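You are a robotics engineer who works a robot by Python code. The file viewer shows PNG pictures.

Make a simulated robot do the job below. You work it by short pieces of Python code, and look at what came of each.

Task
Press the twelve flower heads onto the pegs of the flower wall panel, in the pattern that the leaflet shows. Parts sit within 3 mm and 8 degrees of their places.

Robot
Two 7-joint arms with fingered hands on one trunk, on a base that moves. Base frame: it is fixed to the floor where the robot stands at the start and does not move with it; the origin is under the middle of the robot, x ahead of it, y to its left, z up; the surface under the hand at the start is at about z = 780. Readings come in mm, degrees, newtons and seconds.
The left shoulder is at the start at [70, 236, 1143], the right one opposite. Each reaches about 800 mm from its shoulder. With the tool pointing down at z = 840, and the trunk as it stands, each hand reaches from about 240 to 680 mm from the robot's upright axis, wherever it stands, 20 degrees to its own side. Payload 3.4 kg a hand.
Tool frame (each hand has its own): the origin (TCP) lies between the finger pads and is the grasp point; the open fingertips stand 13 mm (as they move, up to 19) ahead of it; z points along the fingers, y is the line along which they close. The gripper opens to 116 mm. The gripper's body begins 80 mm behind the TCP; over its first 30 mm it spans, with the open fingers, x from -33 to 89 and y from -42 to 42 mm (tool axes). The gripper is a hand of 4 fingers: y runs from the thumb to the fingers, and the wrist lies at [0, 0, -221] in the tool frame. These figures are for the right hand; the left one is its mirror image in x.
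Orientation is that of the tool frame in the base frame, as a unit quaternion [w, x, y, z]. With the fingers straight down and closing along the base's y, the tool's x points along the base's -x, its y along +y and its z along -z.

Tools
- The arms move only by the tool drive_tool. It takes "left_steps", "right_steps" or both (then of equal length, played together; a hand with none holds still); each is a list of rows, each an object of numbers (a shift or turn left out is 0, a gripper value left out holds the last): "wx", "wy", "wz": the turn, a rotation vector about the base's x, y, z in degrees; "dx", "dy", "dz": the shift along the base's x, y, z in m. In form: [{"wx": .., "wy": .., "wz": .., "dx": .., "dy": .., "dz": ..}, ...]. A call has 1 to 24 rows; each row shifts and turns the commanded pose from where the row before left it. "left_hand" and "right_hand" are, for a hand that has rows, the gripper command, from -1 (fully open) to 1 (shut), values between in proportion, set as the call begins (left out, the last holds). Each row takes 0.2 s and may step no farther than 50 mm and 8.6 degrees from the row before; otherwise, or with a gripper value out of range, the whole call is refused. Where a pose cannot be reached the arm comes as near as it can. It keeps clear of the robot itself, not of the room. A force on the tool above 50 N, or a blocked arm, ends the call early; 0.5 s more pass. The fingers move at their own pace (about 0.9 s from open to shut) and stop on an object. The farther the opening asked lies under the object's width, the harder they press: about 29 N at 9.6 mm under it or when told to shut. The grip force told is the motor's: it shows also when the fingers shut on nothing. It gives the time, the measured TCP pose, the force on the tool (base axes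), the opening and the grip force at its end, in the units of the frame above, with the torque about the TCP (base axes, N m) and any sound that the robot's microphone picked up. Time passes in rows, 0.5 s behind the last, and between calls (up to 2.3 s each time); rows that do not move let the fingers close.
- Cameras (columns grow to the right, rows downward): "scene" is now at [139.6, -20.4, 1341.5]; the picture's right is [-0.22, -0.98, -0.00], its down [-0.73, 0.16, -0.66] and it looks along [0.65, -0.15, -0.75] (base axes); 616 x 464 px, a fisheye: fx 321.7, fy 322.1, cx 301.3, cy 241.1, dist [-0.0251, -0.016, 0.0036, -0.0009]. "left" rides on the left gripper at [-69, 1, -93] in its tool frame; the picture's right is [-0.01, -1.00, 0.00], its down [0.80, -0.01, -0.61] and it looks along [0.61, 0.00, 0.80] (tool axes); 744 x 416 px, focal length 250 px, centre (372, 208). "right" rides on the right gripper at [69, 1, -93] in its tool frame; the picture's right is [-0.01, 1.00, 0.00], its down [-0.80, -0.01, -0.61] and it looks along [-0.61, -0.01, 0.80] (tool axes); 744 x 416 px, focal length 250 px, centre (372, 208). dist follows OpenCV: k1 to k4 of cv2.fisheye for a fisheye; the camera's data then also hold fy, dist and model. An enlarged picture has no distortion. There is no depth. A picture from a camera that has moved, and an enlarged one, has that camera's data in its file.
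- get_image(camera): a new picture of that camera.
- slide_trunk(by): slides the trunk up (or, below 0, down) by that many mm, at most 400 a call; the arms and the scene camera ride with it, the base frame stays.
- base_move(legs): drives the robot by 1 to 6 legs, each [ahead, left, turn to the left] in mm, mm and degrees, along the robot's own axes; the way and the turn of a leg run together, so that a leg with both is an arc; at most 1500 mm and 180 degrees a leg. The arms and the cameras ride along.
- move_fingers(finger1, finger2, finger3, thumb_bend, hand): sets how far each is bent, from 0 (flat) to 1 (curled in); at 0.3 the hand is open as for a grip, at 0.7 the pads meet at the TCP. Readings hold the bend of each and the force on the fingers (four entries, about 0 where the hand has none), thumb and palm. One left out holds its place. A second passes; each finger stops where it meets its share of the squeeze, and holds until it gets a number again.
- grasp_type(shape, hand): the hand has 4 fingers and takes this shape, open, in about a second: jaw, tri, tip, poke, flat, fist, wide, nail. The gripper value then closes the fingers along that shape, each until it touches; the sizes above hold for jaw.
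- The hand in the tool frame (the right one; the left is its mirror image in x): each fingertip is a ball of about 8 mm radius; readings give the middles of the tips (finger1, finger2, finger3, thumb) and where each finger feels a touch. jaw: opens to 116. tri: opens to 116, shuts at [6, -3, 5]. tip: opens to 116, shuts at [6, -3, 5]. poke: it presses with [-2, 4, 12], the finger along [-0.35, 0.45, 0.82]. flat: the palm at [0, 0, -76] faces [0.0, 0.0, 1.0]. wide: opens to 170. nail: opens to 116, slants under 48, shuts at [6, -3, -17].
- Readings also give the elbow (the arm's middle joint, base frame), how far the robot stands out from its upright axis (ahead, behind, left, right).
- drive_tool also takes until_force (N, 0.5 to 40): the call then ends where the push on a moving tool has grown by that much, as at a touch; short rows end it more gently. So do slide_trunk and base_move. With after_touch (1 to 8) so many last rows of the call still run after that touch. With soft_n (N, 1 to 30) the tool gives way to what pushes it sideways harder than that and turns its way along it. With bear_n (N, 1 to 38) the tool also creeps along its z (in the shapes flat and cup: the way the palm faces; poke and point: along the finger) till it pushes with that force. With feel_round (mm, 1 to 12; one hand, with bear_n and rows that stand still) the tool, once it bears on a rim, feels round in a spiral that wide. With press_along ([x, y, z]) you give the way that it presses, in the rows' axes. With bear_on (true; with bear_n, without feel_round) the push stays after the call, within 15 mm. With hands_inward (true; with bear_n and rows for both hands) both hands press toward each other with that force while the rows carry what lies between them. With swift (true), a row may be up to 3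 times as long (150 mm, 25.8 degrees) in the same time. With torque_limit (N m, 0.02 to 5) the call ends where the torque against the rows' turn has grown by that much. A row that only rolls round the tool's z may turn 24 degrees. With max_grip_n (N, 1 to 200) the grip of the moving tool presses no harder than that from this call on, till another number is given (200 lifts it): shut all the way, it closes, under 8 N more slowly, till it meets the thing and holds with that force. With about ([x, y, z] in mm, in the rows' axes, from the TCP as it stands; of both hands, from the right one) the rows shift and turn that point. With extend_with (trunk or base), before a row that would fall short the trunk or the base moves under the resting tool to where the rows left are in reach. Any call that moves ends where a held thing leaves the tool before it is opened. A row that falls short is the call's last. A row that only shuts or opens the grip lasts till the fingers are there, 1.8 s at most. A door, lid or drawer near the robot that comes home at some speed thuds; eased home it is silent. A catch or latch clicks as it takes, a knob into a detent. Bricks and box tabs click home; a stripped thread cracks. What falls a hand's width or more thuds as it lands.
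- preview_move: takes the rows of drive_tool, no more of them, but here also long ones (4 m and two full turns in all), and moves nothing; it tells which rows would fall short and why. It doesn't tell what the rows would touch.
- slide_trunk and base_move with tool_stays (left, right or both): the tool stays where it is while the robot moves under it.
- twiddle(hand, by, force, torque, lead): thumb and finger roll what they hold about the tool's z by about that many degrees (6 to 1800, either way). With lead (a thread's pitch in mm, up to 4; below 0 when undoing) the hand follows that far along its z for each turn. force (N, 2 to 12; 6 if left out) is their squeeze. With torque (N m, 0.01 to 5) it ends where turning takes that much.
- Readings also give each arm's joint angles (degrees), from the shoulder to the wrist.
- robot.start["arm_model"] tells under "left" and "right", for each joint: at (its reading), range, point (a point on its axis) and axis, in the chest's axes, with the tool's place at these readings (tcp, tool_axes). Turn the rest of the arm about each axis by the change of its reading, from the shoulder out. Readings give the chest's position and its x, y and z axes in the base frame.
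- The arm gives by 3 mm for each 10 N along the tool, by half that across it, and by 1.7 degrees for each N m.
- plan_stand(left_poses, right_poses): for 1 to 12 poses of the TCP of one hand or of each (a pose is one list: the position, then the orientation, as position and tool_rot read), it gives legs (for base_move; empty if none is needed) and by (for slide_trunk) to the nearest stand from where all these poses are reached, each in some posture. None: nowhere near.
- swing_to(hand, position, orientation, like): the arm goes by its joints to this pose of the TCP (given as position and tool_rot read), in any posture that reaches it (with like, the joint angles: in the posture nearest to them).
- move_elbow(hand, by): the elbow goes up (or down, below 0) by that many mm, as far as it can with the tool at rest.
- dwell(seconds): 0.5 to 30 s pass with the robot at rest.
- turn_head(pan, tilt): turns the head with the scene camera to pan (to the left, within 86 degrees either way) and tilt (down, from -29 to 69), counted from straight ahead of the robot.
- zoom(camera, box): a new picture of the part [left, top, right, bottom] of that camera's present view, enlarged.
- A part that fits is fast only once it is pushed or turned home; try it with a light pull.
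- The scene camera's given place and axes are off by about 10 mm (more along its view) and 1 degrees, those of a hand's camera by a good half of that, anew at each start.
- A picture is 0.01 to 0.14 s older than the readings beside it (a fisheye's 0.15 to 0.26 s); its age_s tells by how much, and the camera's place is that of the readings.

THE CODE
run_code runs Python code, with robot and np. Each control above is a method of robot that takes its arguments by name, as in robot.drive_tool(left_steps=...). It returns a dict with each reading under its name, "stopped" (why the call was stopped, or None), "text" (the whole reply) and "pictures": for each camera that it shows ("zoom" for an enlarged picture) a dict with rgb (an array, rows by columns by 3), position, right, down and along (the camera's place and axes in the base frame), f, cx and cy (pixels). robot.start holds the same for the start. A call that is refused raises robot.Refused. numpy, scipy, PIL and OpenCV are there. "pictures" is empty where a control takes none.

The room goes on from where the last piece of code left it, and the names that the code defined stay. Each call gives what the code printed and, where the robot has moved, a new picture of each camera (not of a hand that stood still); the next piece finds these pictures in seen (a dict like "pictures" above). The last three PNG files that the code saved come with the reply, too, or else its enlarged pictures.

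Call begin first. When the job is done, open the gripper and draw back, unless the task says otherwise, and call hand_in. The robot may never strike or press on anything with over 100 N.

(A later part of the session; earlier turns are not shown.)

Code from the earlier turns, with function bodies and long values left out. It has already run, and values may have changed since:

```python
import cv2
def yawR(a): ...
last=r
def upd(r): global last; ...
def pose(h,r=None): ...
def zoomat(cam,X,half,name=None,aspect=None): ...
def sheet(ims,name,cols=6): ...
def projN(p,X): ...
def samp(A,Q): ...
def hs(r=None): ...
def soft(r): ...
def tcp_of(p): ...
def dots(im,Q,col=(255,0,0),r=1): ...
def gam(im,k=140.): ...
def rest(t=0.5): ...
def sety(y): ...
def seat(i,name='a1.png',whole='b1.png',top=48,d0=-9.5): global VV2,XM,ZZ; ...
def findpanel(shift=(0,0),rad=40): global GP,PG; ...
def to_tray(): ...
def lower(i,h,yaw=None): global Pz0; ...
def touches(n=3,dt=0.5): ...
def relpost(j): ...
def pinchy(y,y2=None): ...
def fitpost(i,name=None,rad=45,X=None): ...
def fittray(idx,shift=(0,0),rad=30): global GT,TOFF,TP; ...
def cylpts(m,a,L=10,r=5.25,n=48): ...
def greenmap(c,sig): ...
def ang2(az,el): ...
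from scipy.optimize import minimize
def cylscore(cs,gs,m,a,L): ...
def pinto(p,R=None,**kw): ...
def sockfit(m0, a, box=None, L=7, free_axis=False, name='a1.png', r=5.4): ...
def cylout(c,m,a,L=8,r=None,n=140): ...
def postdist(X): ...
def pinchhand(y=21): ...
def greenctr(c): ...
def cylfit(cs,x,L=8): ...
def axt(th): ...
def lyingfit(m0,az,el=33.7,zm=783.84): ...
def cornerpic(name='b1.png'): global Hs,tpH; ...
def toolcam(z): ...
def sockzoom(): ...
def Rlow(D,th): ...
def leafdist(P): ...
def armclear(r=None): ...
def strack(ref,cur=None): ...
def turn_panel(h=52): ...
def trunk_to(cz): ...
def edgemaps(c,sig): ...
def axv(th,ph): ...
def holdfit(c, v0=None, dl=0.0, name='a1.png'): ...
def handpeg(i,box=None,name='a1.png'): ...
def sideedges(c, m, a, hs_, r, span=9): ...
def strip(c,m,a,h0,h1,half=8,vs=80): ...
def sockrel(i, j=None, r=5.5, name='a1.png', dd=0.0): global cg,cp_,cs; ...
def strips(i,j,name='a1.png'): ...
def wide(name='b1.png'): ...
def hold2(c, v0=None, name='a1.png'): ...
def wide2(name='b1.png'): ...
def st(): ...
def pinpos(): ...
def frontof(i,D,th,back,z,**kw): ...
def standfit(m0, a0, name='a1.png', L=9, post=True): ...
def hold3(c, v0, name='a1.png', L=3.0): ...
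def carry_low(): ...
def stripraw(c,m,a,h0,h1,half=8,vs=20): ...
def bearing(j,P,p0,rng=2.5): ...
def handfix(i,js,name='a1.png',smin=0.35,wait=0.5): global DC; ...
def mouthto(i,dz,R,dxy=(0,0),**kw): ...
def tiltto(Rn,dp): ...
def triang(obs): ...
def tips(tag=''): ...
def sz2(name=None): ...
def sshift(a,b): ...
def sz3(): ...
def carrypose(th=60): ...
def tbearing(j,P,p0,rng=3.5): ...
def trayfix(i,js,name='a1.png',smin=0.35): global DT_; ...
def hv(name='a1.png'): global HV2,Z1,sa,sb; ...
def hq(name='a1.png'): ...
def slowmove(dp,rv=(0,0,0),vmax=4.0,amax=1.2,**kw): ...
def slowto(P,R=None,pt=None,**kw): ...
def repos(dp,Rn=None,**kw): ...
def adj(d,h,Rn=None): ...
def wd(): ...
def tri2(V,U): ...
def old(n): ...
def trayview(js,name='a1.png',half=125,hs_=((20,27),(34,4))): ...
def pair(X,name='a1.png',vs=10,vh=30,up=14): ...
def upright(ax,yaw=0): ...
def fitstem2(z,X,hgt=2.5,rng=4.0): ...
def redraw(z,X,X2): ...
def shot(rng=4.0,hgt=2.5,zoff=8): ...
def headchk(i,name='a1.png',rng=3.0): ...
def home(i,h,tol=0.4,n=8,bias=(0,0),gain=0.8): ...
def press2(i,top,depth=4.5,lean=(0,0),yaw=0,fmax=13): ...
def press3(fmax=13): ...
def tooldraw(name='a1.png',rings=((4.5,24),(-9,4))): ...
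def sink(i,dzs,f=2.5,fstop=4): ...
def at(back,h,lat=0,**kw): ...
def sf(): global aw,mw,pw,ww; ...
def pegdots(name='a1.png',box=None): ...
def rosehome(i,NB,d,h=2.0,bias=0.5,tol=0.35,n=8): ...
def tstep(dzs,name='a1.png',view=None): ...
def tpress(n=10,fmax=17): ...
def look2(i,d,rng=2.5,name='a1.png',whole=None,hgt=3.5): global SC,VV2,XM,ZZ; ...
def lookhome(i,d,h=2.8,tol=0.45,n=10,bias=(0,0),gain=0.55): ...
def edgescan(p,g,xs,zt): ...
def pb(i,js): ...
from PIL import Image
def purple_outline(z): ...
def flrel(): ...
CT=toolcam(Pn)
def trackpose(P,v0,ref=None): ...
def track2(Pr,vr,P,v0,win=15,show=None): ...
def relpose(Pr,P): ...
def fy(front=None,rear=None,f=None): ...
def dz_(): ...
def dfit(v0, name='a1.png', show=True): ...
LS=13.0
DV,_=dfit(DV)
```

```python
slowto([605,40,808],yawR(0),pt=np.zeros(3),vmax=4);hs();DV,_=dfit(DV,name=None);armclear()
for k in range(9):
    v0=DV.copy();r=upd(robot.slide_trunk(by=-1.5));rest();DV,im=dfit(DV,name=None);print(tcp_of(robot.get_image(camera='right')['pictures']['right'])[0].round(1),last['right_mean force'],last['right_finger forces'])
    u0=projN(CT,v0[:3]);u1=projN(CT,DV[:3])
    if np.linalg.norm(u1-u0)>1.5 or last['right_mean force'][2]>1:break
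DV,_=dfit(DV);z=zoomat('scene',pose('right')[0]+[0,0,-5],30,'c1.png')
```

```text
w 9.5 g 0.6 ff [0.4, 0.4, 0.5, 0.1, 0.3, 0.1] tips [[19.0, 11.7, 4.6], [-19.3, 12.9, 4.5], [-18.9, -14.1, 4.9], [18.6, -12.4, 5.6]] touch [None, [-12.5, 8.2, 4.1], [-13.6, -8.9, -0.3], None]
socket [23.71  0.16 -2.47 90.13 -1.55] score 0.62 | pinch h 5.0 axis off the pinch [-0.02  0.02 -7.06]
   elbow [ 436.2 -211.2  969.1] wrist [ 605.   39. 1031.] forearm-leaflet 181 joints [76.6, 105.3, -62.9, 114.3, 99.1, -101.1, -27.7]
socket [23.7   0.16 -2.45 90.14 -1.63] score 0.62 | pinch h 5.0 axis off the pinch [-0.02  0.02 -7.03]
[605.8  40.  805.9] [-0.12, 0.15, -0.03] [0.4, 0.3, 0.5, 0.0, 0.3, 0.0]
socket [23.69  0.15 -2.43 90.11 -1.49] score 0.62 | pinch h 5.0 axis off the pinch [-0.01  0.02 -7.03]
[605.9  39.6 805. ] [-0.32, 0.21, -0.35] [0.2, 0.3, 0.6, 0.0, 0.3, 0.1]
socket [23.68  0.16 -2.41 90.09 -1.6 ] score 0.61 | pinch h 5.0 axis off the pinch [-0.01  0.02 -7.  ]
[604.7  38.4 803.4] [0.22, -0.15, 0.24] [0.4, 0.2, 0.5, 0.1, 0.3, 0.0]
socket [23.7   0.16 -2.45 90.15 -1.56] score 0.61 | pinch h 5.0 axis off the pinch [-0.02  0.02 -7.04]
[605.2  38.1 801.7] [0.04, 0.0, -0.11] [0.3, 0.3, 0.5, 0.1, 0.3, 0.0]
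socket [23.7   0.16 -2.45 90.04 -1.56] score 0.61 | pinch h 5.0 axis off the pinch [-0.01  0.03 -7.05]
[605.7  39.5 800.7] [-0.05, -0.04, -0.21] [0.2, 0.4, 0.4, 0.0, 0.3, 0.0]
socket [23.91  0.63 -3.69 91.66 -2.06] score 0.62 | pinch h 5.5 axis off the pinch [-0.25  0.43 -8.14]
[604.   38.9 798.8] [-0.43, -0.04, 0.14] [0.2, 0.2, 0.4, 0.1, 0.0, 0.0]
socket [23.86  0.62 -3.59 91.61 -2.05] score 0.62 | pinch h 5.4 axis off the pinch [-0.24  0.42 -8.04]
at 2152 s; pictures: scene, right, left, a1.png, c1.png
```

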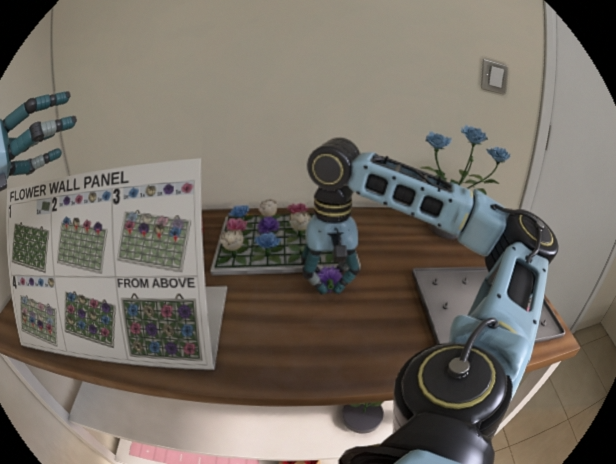

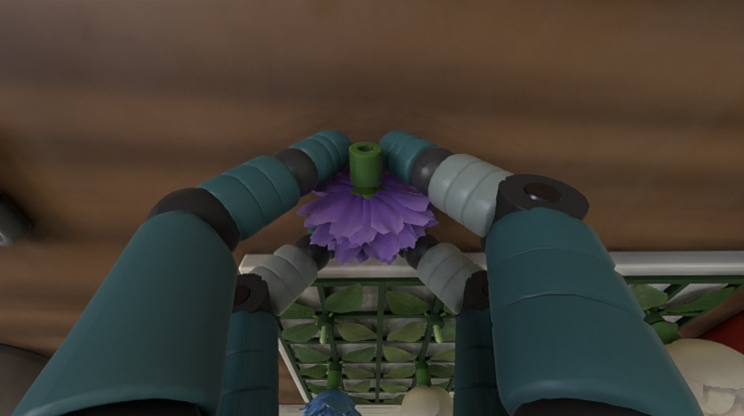

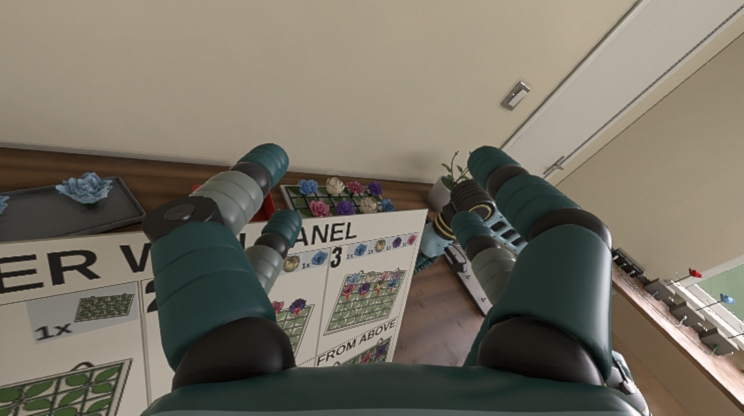

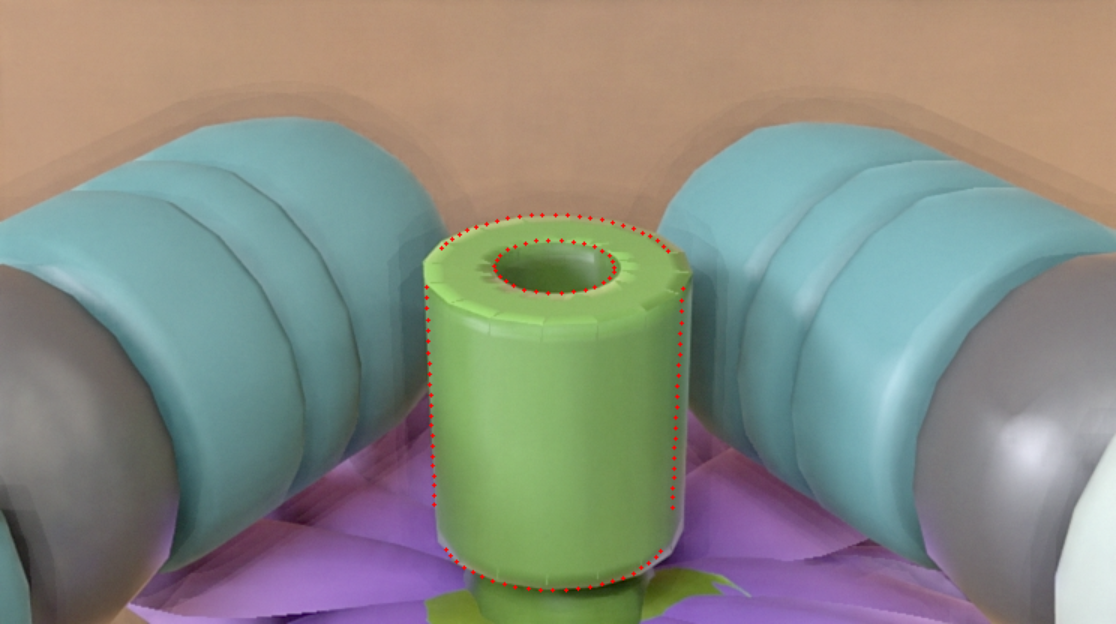

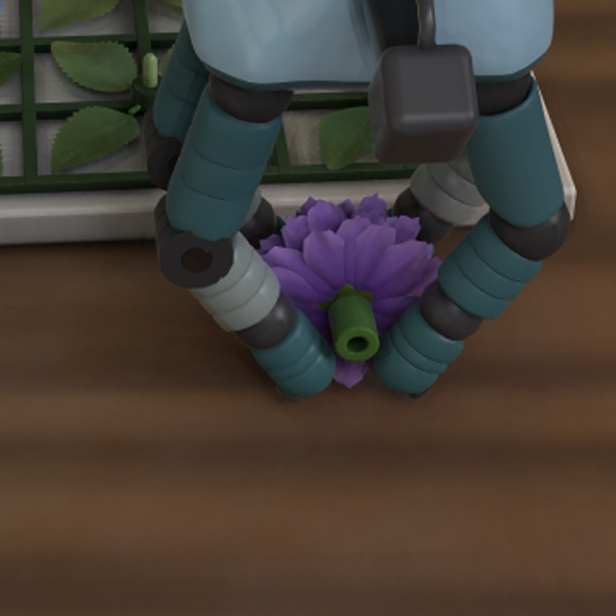

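```python
def dfit(v0,name='a1.png',rs=5.5):
    # as before, but the flanks are fitted where the green ends, a little inside the true outline
    c=dz_();ci=np.linspace(0,2*np.pi,60,endpoint=False)
    def pts(v):
        m=v[:3];a=axv(v[3],v[4]);e=c['position']-m;e1=np.cross(a,e);e1/=np.linalg.norm(e1);e2=np.cross(e1,a);P=[];T=[]
        ring=lambda h,r,k:(m+h*a+r*(np.cos(k)[:,None]*e1+np.sin(k)[:,None]*e2),-np.sin(k)[:,None]*e1+np.cos(k)[:,None]*e2)
        vis=(e@a)<-3
        for h,r,k in [(0,5.0,ci[33:58] if vis else ci[3:28]),(LS,5.25,ci[4:27])]+([(0,2.5,ci[::2])] if vis else []):
            p,t=ring(h,r,k);P.append(p);T.append(t)
        for s in(-1,1):
            hh=np.linspace(0.7,LS-1,22);P.append(m+hh[:,None]*a+s*rs*e1);T.append(np.tile(a,(22,1)))
        P=np.vstack(P);T=np.vstack(T);Q=projN(c,P);D=projN(c,P+0.1*T)-Q;D/=np.linalg.norm(D,axis=1)[:,None];return Q,np.c_[D[:,1],-D[:,0]]
    def sc(v,G):
        Q,N=pts(v);q=Q[None]-.5;d=samp(G[0],q)*N[None,:,0,None]+samp(G[1],q)*N[None,:,1,None];return np.tanh(np.linalg.norm(d,axis=-1)/0.7).mean()
    v=np.array(v0,float)
    for sig in (8,4,2,1.2):
        G=edgemaps(c,sig);o=minimize(lambda u:-sc(u,G),v,method='Nelder-Mead',options=dict(initial_simplex=v+np.vstack([np.zeros(5),np.diag([.5,.3,.5,2,2])])*sig/3,xatol=.01,fatol=1e-4,maxiter=1500));v=o.x
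    im=gam(c['rgb'],140.);dots(im,pts(v)[0])
    if name:Image.fromarray(cv2.resize(im,None,fx=1.5,fy=1.5)).save(name)
    m=v[:3];a=axv(v[3],v[4]);s=(np.array([18.7,0,4.6])-m)@a;off=m+s*a-np.array([18.7,0,4.6])
    print('socket',v.round(2),'score %.2f'%-o.fun,'| pinch h %.1f'%s,'axis off the pinch',off.round(2));return v,im
LS=12.6
DV,im=dfit(DV+[1,0,-2,0,0],name=None,rs=5.35);ims=[im]
for fr,re,dz in ((14.5,14.5,3.0),(14.5,15.8,3.0),(14.5,17,3.0)):
    fy(fr,re);soft(upd(robot.slide_trunk(by=dz)));rest();DV,im=dfit(DV+[0,0,dz,0,0],name=None,rs=5.35);ims.append(im)
    if abs(DV[3]-90)>12:break
sheet(ims,'a1.png',2);z=zoomat('scene',pose('right')[0]+[0,0,-5],30,'c1.png')
```

```text
socket [24.96  0.71 -6.05 91.54 -2.1 ] score 0.62 | pinch h 6.6 axis off the pinch [ -0.3    0.47 -10.47]
w 14.6 g 0.4 ff [0.1, 0.1, 0.2, 0.0, 0.0, 0.0] tips [[19.2, 14.9, 4.9], [-19.3, 15.3, 5.0], [-18.8, -13.6, 5.1], [18.6, -15.0, 4.4]] touch None
socket [27.34 -1.67 -6.8  69.53  2.3 ] score 0.54 | pinch h 4.2 axis off the pinch [  4.73  -1.51 -12.85]
at 2154 s; pictures: scene, right, left, a1.png, c1.png
```

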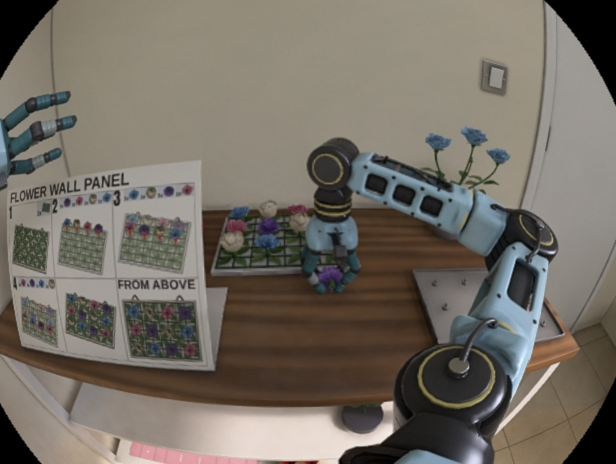

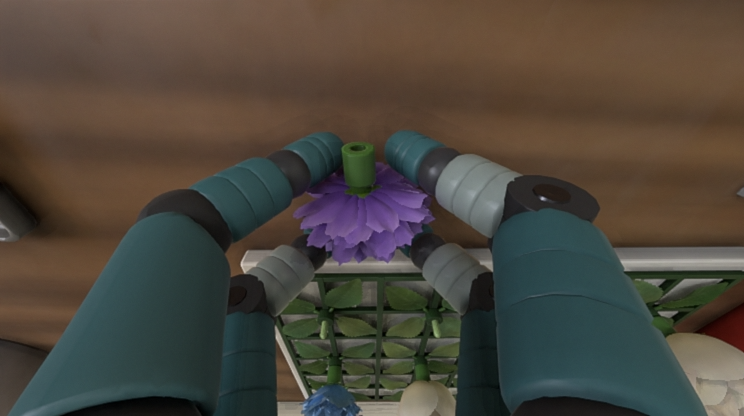

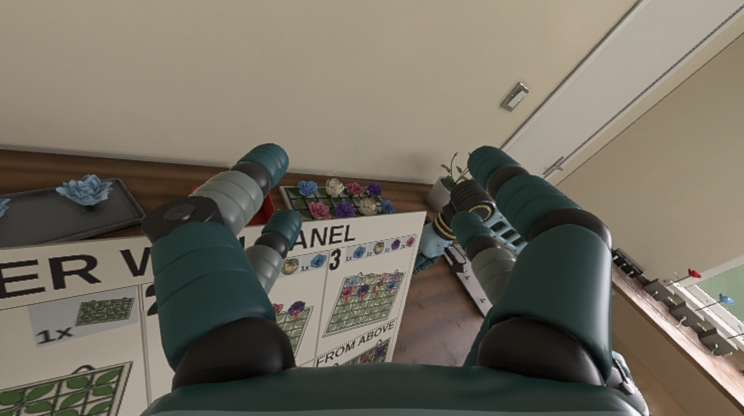

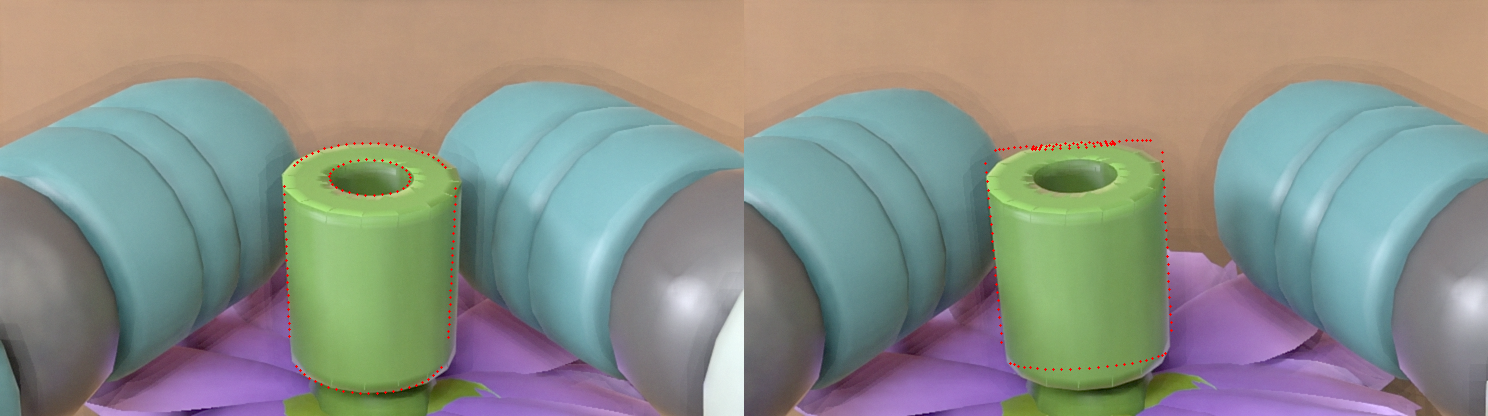

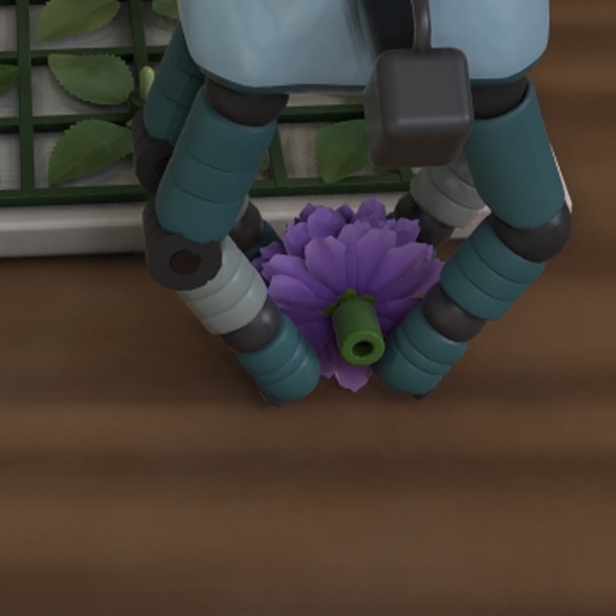

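```python
def dpts(c,v,rs=5.35):
    ci=np.linspace(0,2*np.pi,60,endpoint=False);m=v[:3];a=axv(v[3],v[4]);e=c['position']-m;e1=np.cross(a,e);e1/=np.linalg.norm(e1);e2=np.cross(e1,a);P=[];T=[]
    ring=lambda h,r,k:(m+h*a+r*(np.cos(k)[:,None]*e1+np.sin(k)[:,None]*e2),-np.sin(k)[:,None]*e1+np.cos(k)[:,None]*e2)
    vis=(e@a)<0
    for h,r,k in [(0,5.0,ci[33:58] if vis else ci[3:28]),(LS,5.25,ci[4:27])]+([(0,2.5,ci[::2])] if e@a<-8 else []):
        p,t=ring(h,r,k);P.append(p);T.append(t)
    for s in(-1,1):
        hh=np.linspace(0.7,LS-1,22);P.append(m+hh[:,None]*a+s*rs*e1);T.append(np.tile(a,(22,1)))
    P=np.vstack(P);T=np.vstack(T);Q=projN(c,P);D=projN(c,P+0.1*T)-Q;D/=np.linalg.norm(D,axis=1)[:,None];return Q,np.c_[D[:,1],-D[:,0]]
def dfit(v0,name='a1.png',rs=5.35,dth=(-6,0,6)):
    c=dz_();GG={s:edgemaps(c,s) for s in(3,1.3)};v0=np.array(v0,float);vw=v0[:3]-c['position'];vw/=np.linalg.norm(vw);e2=np.cross(vw,[0,1,0])
    def sc(v,G):
        Q,N=dpts(c,v,rs);q=Q[None]-.5;d=samp(G[0],q)*N[None,:,0,None]+samp(G[1],q)*N[None,:,1,None];return np.tanh(np.linalg.norm(d,axis=-1)/0.7).mean()
    C=[v0+np.r_[a*e2+[0,b,0],t,r] for a in np.arange(-3,3.1,.4) for b in np.arange(-3.2,3.3,.4) for t in dth for r in(-4,0,4)];s=np.array([sc(v,GG[3]) for v in C]);best=None
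    for k in np.argsort(-s)[:4]:
        v=C[k]
        for sig in (3,1.3):
            o=minimize(lambda u:-sc(u,GG[sig]),v,method='Nelder-Mead',options=dict(initial_simplex=v+np.vstack([np.zeros(5),np.c_[np.array([.2*e2,[0,.2,0],vw,0*vw,0*vw]),[0,0,0,2,0],[0,0,0,0,2]]])*sig/3,xatol=.02,fatol=2e-4,maxiter=500));v=o.x
        if best is None or o.fun<best[0]:best=(o.fun,v)
    v=best[1];im=gam(c['rgb'],140.);dots(im,dpts(c,v,rs)[0])
    if name:Image.fromarray(cv2.resize(im,None,fx=1.5,fy=1.5)).save(name)
    m=v[:3];a=axv(v[3],v[4]);s=(np.array([18.7,0,4.6])-m)@a;off=m+s*a-np.array([18.7,0,4.6])
    print('socket',v.round(2),'score %.2f'%-best[0],'| pinch h %.1f'%s,'axis off the pinch',off.round(2));return v,im
DV,im=dfit([24,-1.5,-3,91,2],name=None);ims=[im]
for fr,re,dz in ((None,15.8,3.0),(None,17,3.0)):
    fy(fr,re);soft(upd(robot.slide_trunk(by=dz)));rest();DV,im=dfit(DV+[0,0,dz,0,0],name=None);ims.append(im)
    if abs(DV[3]-90)>12:break
sheet(ims,'a1.png',2);z=zoomat('scene',pose('right')[0]+[0,0,-5],30,'c1.png')
```

```text
socket [24.98 -1.81 -5.64 91.29  0.32] score 0.65 | pinch h 6.5 axis off the pinch [ -0.24  -1.78 -10.1 ]
w 15.5 g 0.0 ff [0.0, 0.1, 0.0, 0.0, 0.0, 0.0] tips [[19.2, 14.9, 4.9], [-18.0, 16.5, 5.1], [-19.0, -16.0, 5.2], [18.6, -15.0, 4.4]] touch None
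socket [25.15  1.04  0.28 89.75 -1.19] score 0.71 | pinch h 6.5 axis off the pinch [-0.    0.91 -4.35]
w 15.5 g 0.1 ff [0.1, 0.1, 0.0, 0.0, 0.1, 0.0] tips [[19.2, 14.9, 4.9], [-18.3, 18.4, 5.2], [-19.0, -18.0, 5.3], [18.6, -15.0, 4.4]] touch None
socket [23.99  1.36  3.87 91.17 -1.16] score 0.73 | pinch h 5.3 axis off the pinch [-0.04  1.25 -0.62]
at 2158 s; pictures: scene, right, left, a1.png, c1.png
```

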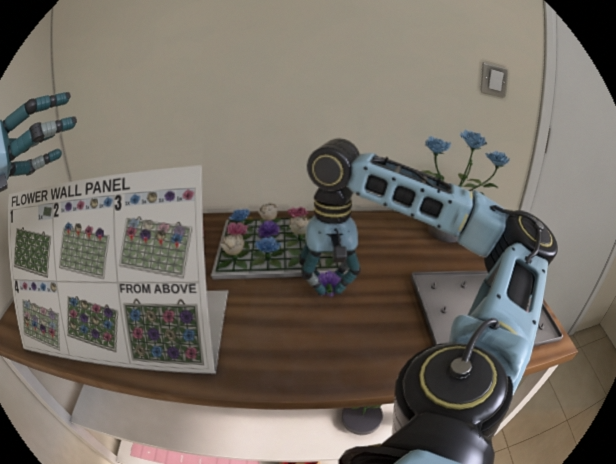

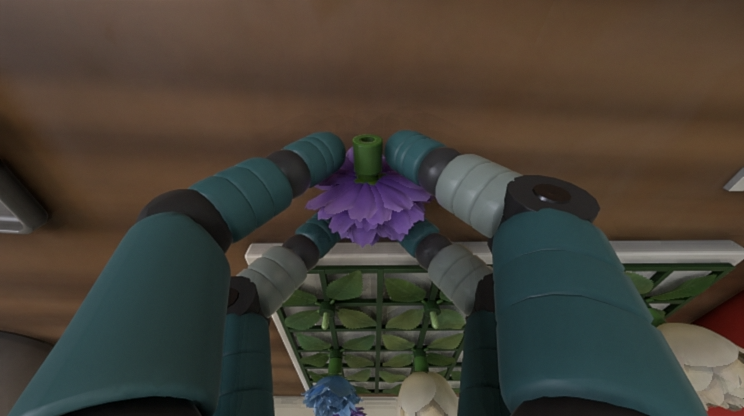

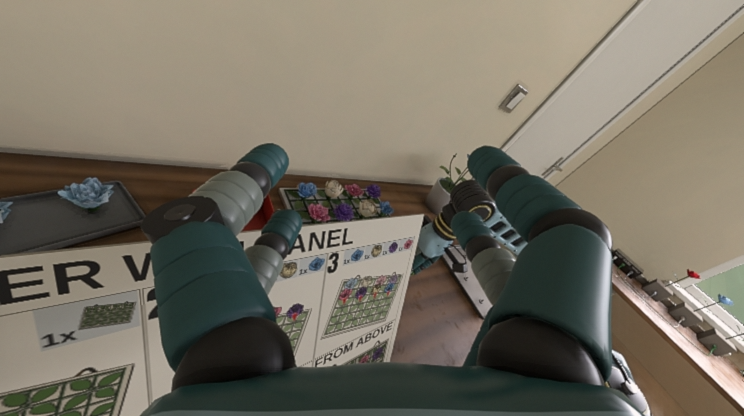

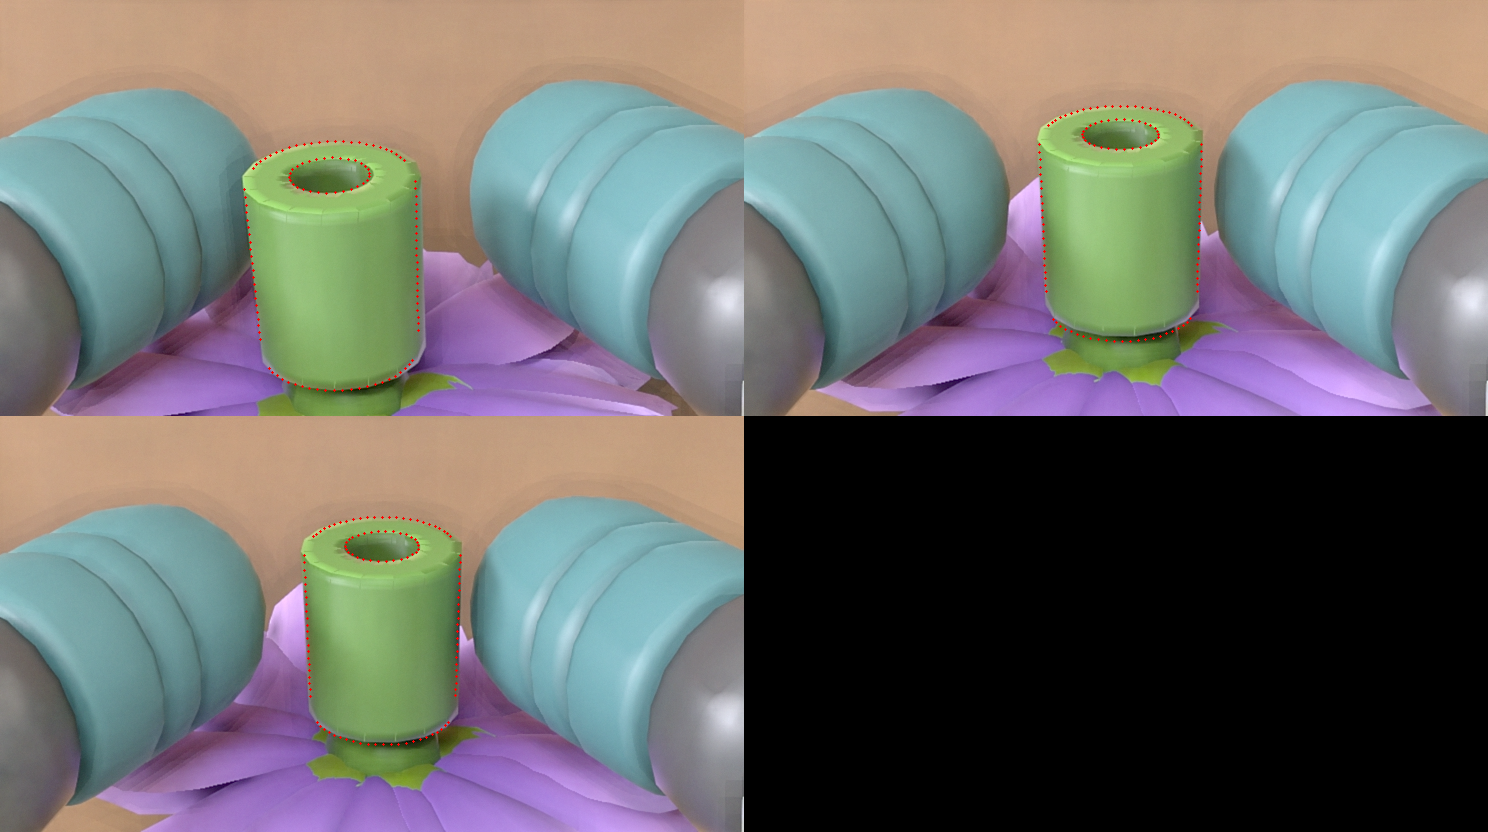

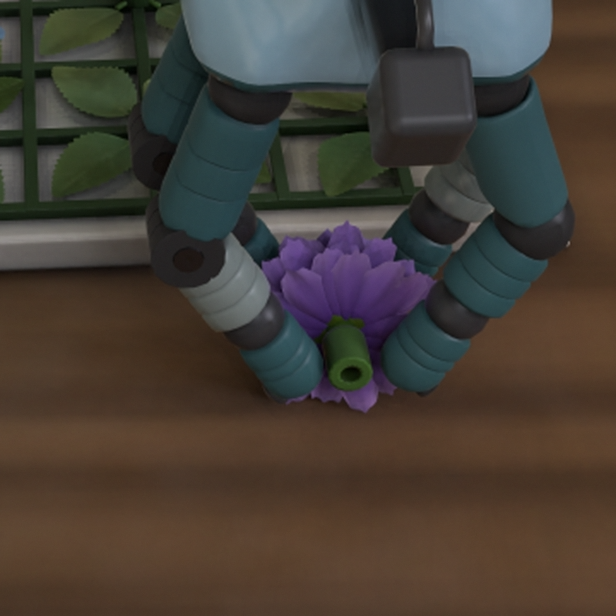

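```python
fy(None,19.0);rest();DV,im=dfit(DV,name='a1.png');z=zoomat('scene',pose('right')[0]+[0,0,-5],22,'c1.png')
```

```text
w 15.5 g 0.1 ff [0.0, 0.1, 0.0, 0.0, 0.0, 0.0] tips [[19.2, 14.9, 4.9], [-19.1, 20.2, 5.0], [-19.0, -19.0, 4.9], [18.6, -15.0, 4.4]] touch None
socket [23.16  1.09  2.8  93.68 -0.69] score 0.75 | pinch h 4.6 axis off the pinch [-0.11  1.04 -1.5 ]
at 2160 s; pictures: scene, a1.png, c1.png
```

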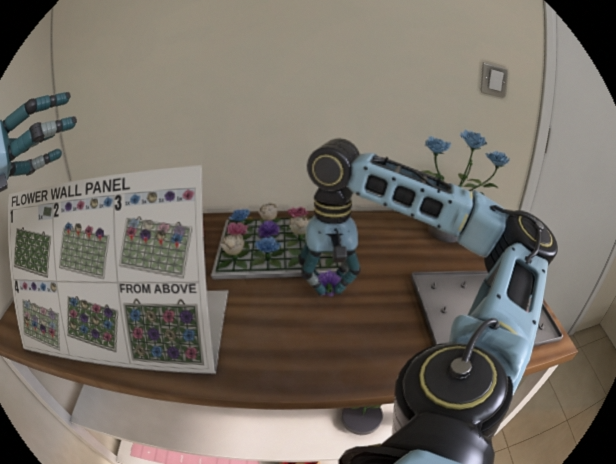

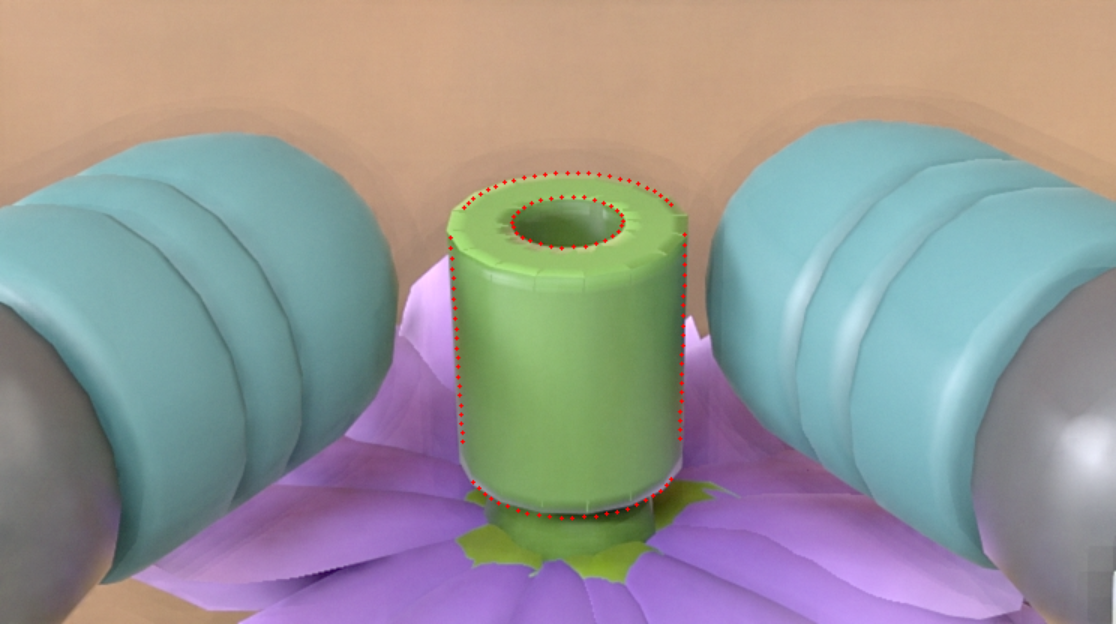

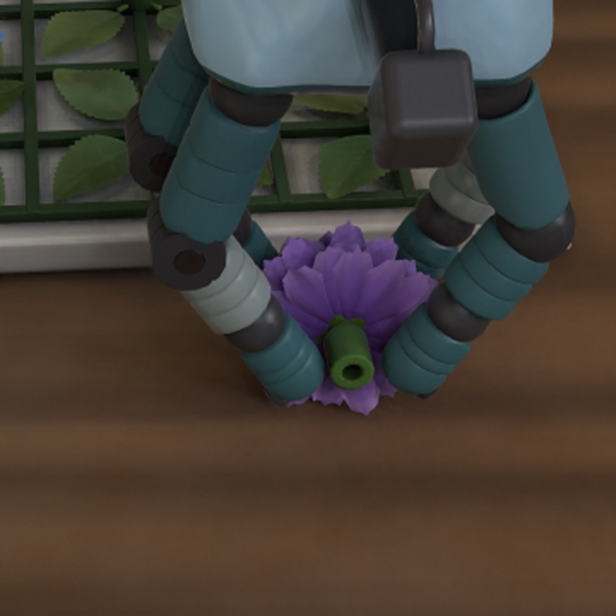

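```python
soft(upd(robot.slide_trunk(by=1.1)));rest();DV,im=dfit(DV+[0,0,1.1,0,0],name=None,rs=5.45);ims=[im]
upd(robot.drive_tool(right_steps=[{}],max_grip_n=4));hs()
for y in(13.5,12,10.2):
    fy(y);ims.append(gam(dz_()['rgb'],140.))
sheet(ims,'b1.png',2);rest();hs();DV,im=dfit(DV,name='a1.png',rs=5.45)
```

```text
socket [23.31  0.88  4.51 93.34 -1.09] score 0.77 | pinch h 4.6 axis off the pinch [-0.    0.79  0.18]
w 15.5 g 0.0 ff [0.1, 0.0, 0.0, 0.1, 0.0, 0.0] tips [[19.2, 14.9, 4.9], [-19.1, 20.2, 5.0], [-19.0, -19.0, 4.9], [18.6, -15.0, 4.4]] touch None
w 13.1 g 0.0 ff [0.0, 0.0, 0.0, 0.0, 0.1, 0.1] tips [[18.5, 13.5, 4.8], [-19.1, 20.2, 5.0], [-19.0, -19.0, 4.9], [18.3, -13.8, 4.2]] touch None
w 9.7 g 0.9 ff [1.0, 0.1, 0.0, 0.1, 0.9, 0.1] tips [[19.2, 13.0, 5.2], [-19.1, 20.2, 5.0], [-19.0, -19.0, 4.9], [18.4, -12.0, 4.8]] touch [[19.1, 5.6, 5.2], None, None, [19.5, -4.7, 3.0]]
w 8.7 g 1.8 ff [2.3, 0.0, 0.0, 0.0, 2.1, 0.1] tips [[19.2, 13.0, 5.2], [-19.1, 20.2, 5.0], [-19.1, -20.2, 5.0], [18.1, -11.4, 4.9]] touch [[17.6, 5.7, 6.1], None, None, [19.5, -4.0, 3.9]]
w 8.9 g 1.6 ff [1.6, 0.0, 0.0, 0.1, 1.8, 0.0] tips [[19.2, 13.0, 5.2], [-19.1, 20.2, 5.0], [-19.1, -20.2, 5.0], [18.1, -11.4, 4.9]] touch [[17.6, 6.0, 6.4], None, None, [18.7, -4.5, 3.7]]
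socket [22.63  0.57  7.12 91.8   0.49] score 0.61 | pinch h 3.8 axis off the pinch [0.09 0.61 2.64]
at 2165 s; pictures: scene, right, b1.png, a1.png
```

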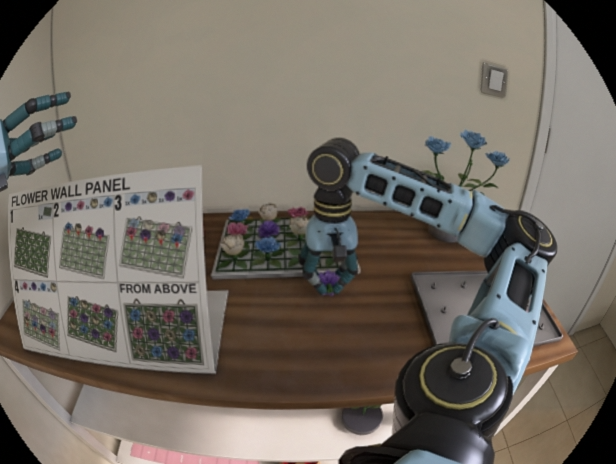

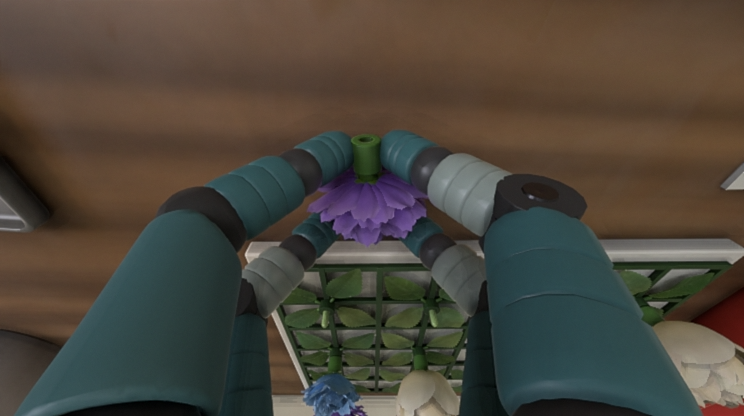

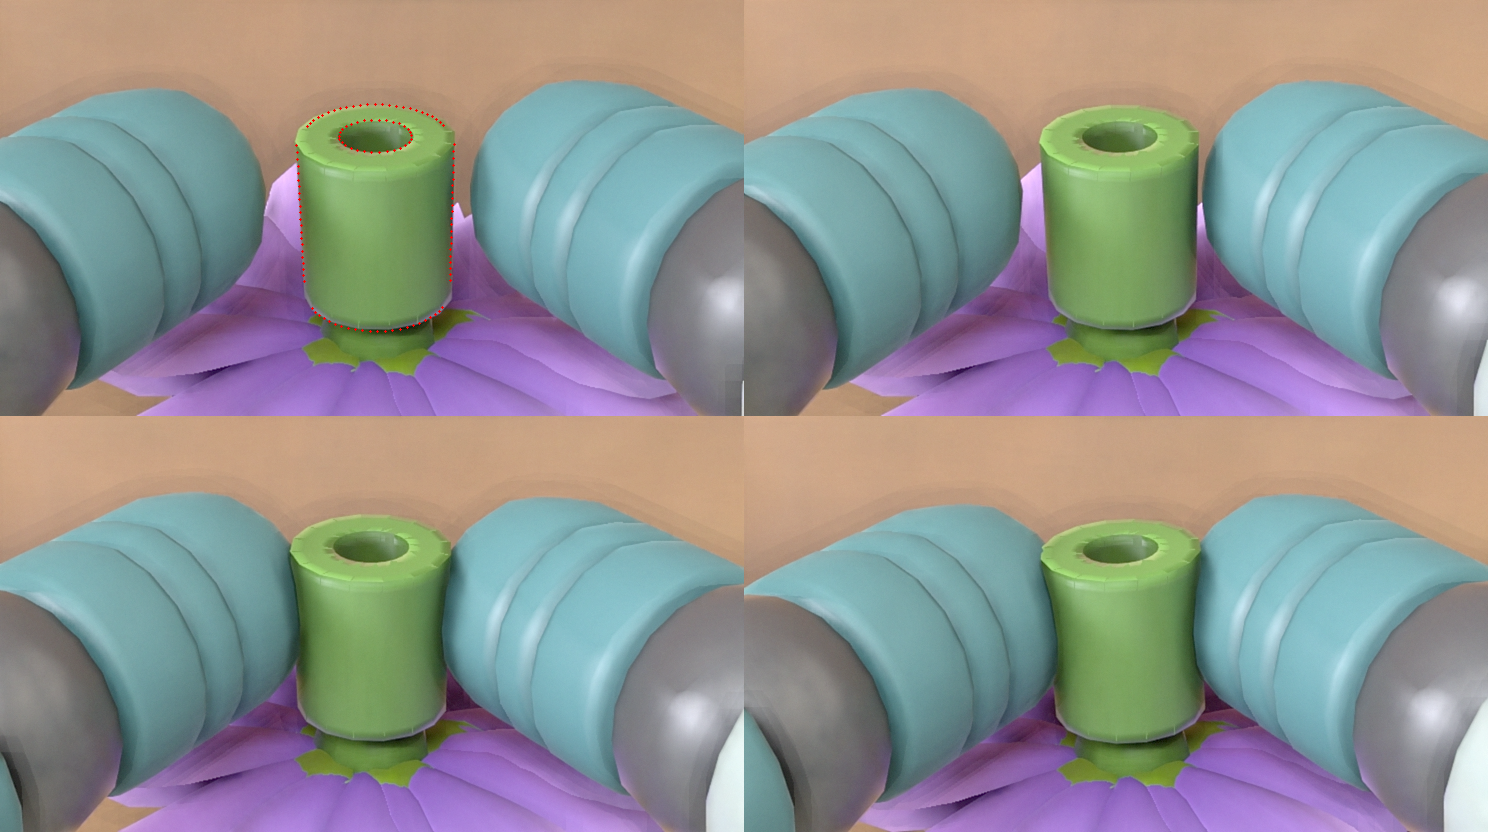

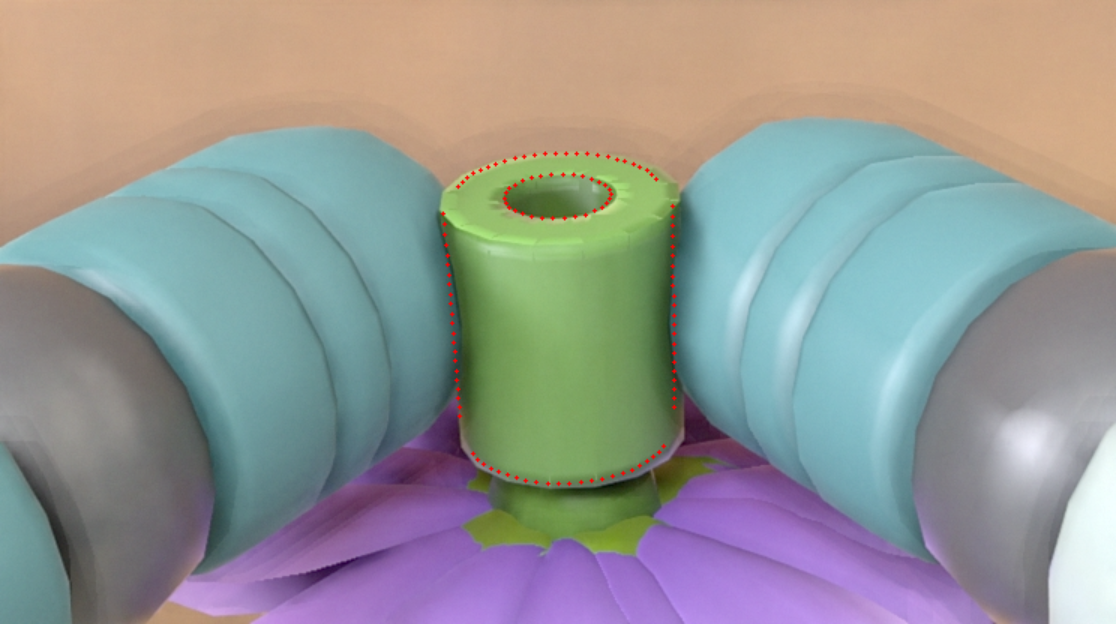

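```python
def dpts(c,v,rs=5.45):
    ci=np.linspace(0,2*np.pi,60,endpoint=False);m=v[:3];a=axv(v[3],v[4]);e=c['position']-m;e1=np.cross(a,e);e1/=np.linalg.norm(e1);e2=np.cross(e1,a);P=[];T=[]
    ring=lambda h,r,k:(m+h*a+r*(np.cos(k)[:,None]*e1+np.sin(k)[:,None]*e2),-np.sin(k)[:,None]*e1+np.cos(k)[:,None]*e2)
    vis=(e@a)<0
    for h,r,k in [(0,5.1,ci[33:58] if vis else ci[3:28]),(LS,5.35,ci[4:27])]+([(0,2.55,ci[::2])] if e@a<-8 else []):
        p,t=ring(h,r,k);P.append(p);T.append(t)
    for s in(-1,1):
        hh=np.r_[np.linspace(0.5,1.3,9),np.linspace(10,LS-0.8,13)];P.append(m+hh[:,None]*a+s*rs*e1);T.append(np.tile(a,(22,1)))
    P=np.vstack(P);T=np.vstack(T);Q=projN(c,P);D=projN(c,P+0.1*T)-Q;D/=np.linalg.norm(D,axis=1)[:,None];return Q,np.c_[D[:,1],-D[:,0]]
LS=12.4
DV,im=dfit([23.5,0.6,5,92,0],name=None,rs=5.48);ims=[im]
for k in range(3):
    slowmove([-1.7,0,-1.0],vmax=1.0);rest();hs();print(last['right_mean force'])
    DV,im=dfit(DV+[0,0,0.3,-4,0],name=None,rs=5.48,dth=(-4,0,4));ims.append(im)
    if DV[3]<77 or last['right_mean force'][2]>1.2 or last['right_finger forces'][0]<1:break
sheet(ims,'a1.png',2)
```

```text
socket [23.8   0.73  4.31 90.25  1.15] score 0.76 | pinch h 5.1 axis off the pinch [ 0.02  0.83 -0.27]
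w 8.9 g 1.9 ff [1.9, 0.0, 0.1, 0.1, 1.8, 0.0] tips [[19.2, 13.0, 5.2], [-19.1, 20.2, 5.0], [-19.1, -20.2, 5.0], [19.5, -9.9, 5.2]] touch [[17.9, 6.5, 5.0], None, None, [19.1, -5.9, 3.6]]
[0.06, 0.11, 0.37]
socket [23.62  0.68  5.05 85.99  1.06] score 0.77 | pinch h 4.9 axis off the pinch [0.01 0.77 0.11]
w 8.8 g 2.0 ff [1.9, 0.0, 0.0, 0.1, 1.7, 0.0] tips [[19.2, 13.0, 5.2], [-19.1, 20.2, 5.0], [-19.1, -20.2, 5.0], [19.5, -9.9, 5.2]] touch [[18.1, 6.2, 5.1], None, None, [18.6, -5.0, 4.2]]
[0.2, 0.15, 0.74]
socket [23.64  0.65  5.42 82.17  0.81] score 0.76 | pinch h 5.0 axis off the pinch [-0.01  0.73  0.14]
w 8.8 g 2.4 ff [2.0, 0.0, 0.1, 0.0, 1.9, 0.0] tips [[19.4, 12.1, 5.7], [-19.1, 20.2, 5.0], [-19.1, -20.2, 5.0], [19.5, -9.9, 5.2]] touch [[17.9, 5.5, 4.7], None, None, [19.2, -4.7, 4.4]]
[0.05, 0.21, 0.66]
socket [23.42  0.69  5.98 78.81  0.37] score 0.77 | pinch h 4.9 axis off the pinch [-0.08  0.72  0.43]
at 2169 s; pictures: scene, right, a1.png
```

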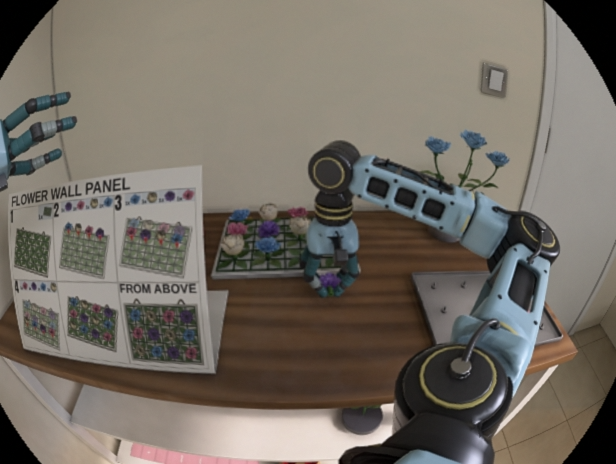

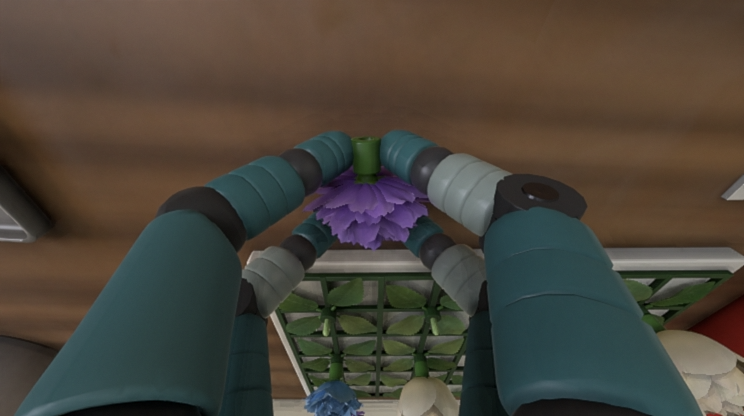

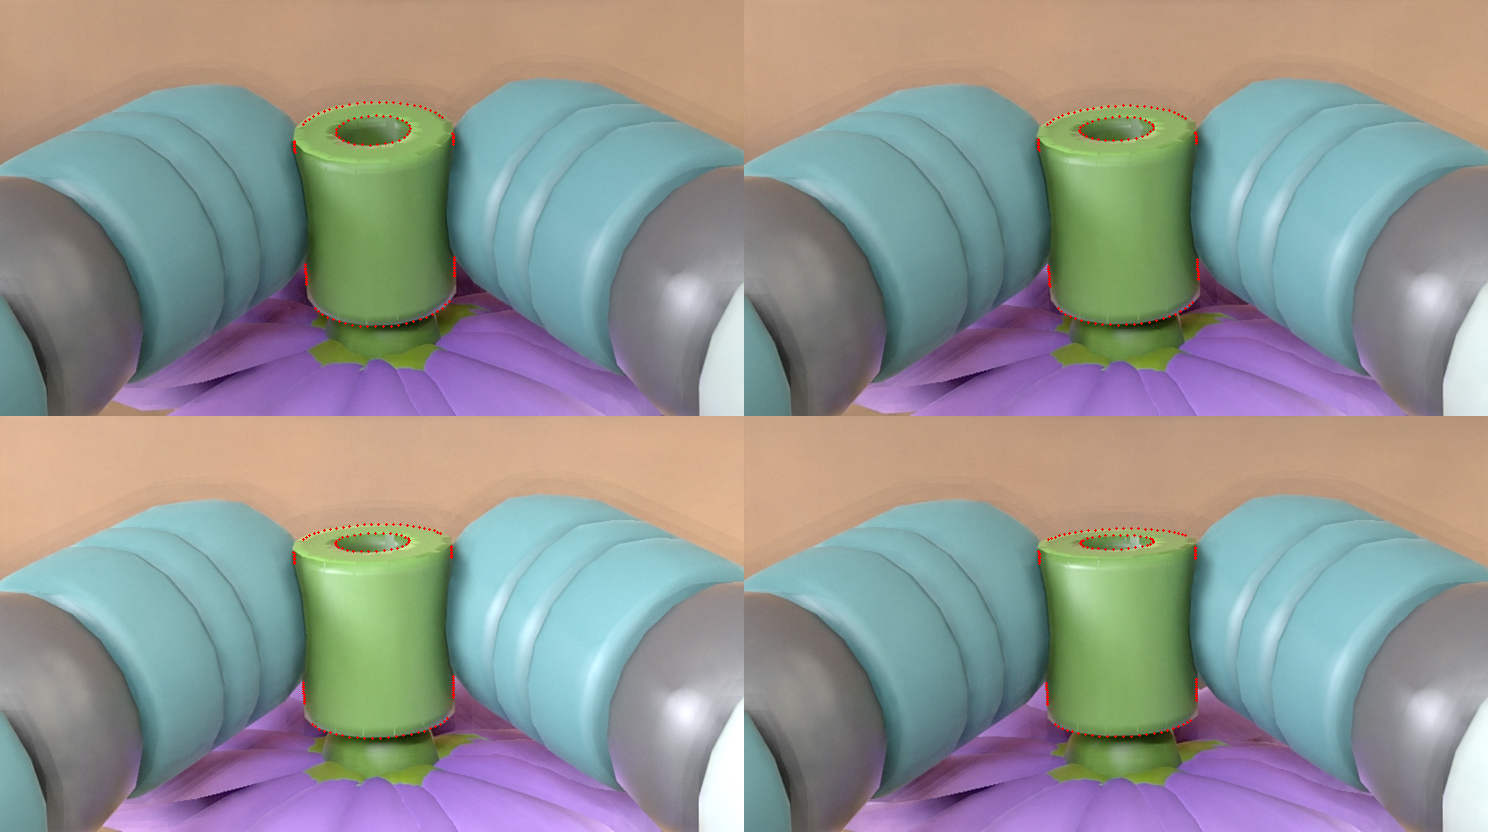

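```python
ims=[]
for k in range(3):
    v0=DV.copy();slowmove([-1.2,0,-0.6],vmax=0.8);rest();hs();print(last['right_mean force'])
    DV,im=dfit(DV+[0,0,0.2,-2.5,0],name=None,rs=5.48,dth=(-2,0,2));ims.append(im)
    if DV[3]<72.5 or v0[3]-DV[3]<0.8 or last['right_mean force'][2]>1.3 or last['right_finger forces'][0]<1 or last['right_touch'][0][0]<16.5:break
sheet(ims,'a1.png',2);z=zoomat('scene',pose('right')[0]+[0,0,-5],22,'c1.png')
```

```text
w 8.8 g 1.7 ff [1.9, 0.1, 0.1, 0.0, 2.0, 0.1] tips [[19.4, 12.1, 5.7], [-19.1, 20.2, 5.0], [-19.1, -20.2, 5.0], [19.5, -9.9, 5.2]] touch [[18.2, 5.6, 5.1], None, None, [19.1, -5.0, 4.4]]
[-0.21, 0.07, 0.47]
socket [23.9   0.78  5.08 72.97 -0.08] score 0.77 | pinch h 5.1 axis off the pinch [ 0.31  0.78 -1.02]
w 8.8 g 2.3 ff [2.4, 0.0, 0.0, 0.0, 1.7, 0.0] tips [[18.8, 12.9, 4.8], [-19.1, 20.2, 5.0], [-19.1, -20.2, 5.0], [19.5, -9.9, 5.2]] touch [[17.3, 6.9, 4.5], None, None, [19.5, -5.3, 3.9]]
[0.33, 0.08, 1.13]
socket [23.41  0.81  5.62 72.8   0.39] score 0.79 | pinch h 4.8 axis off the pinch [ 0.13  0.84 -0.4 ]
at 2172 s; pictures: scene, a1.png, c1.png
```

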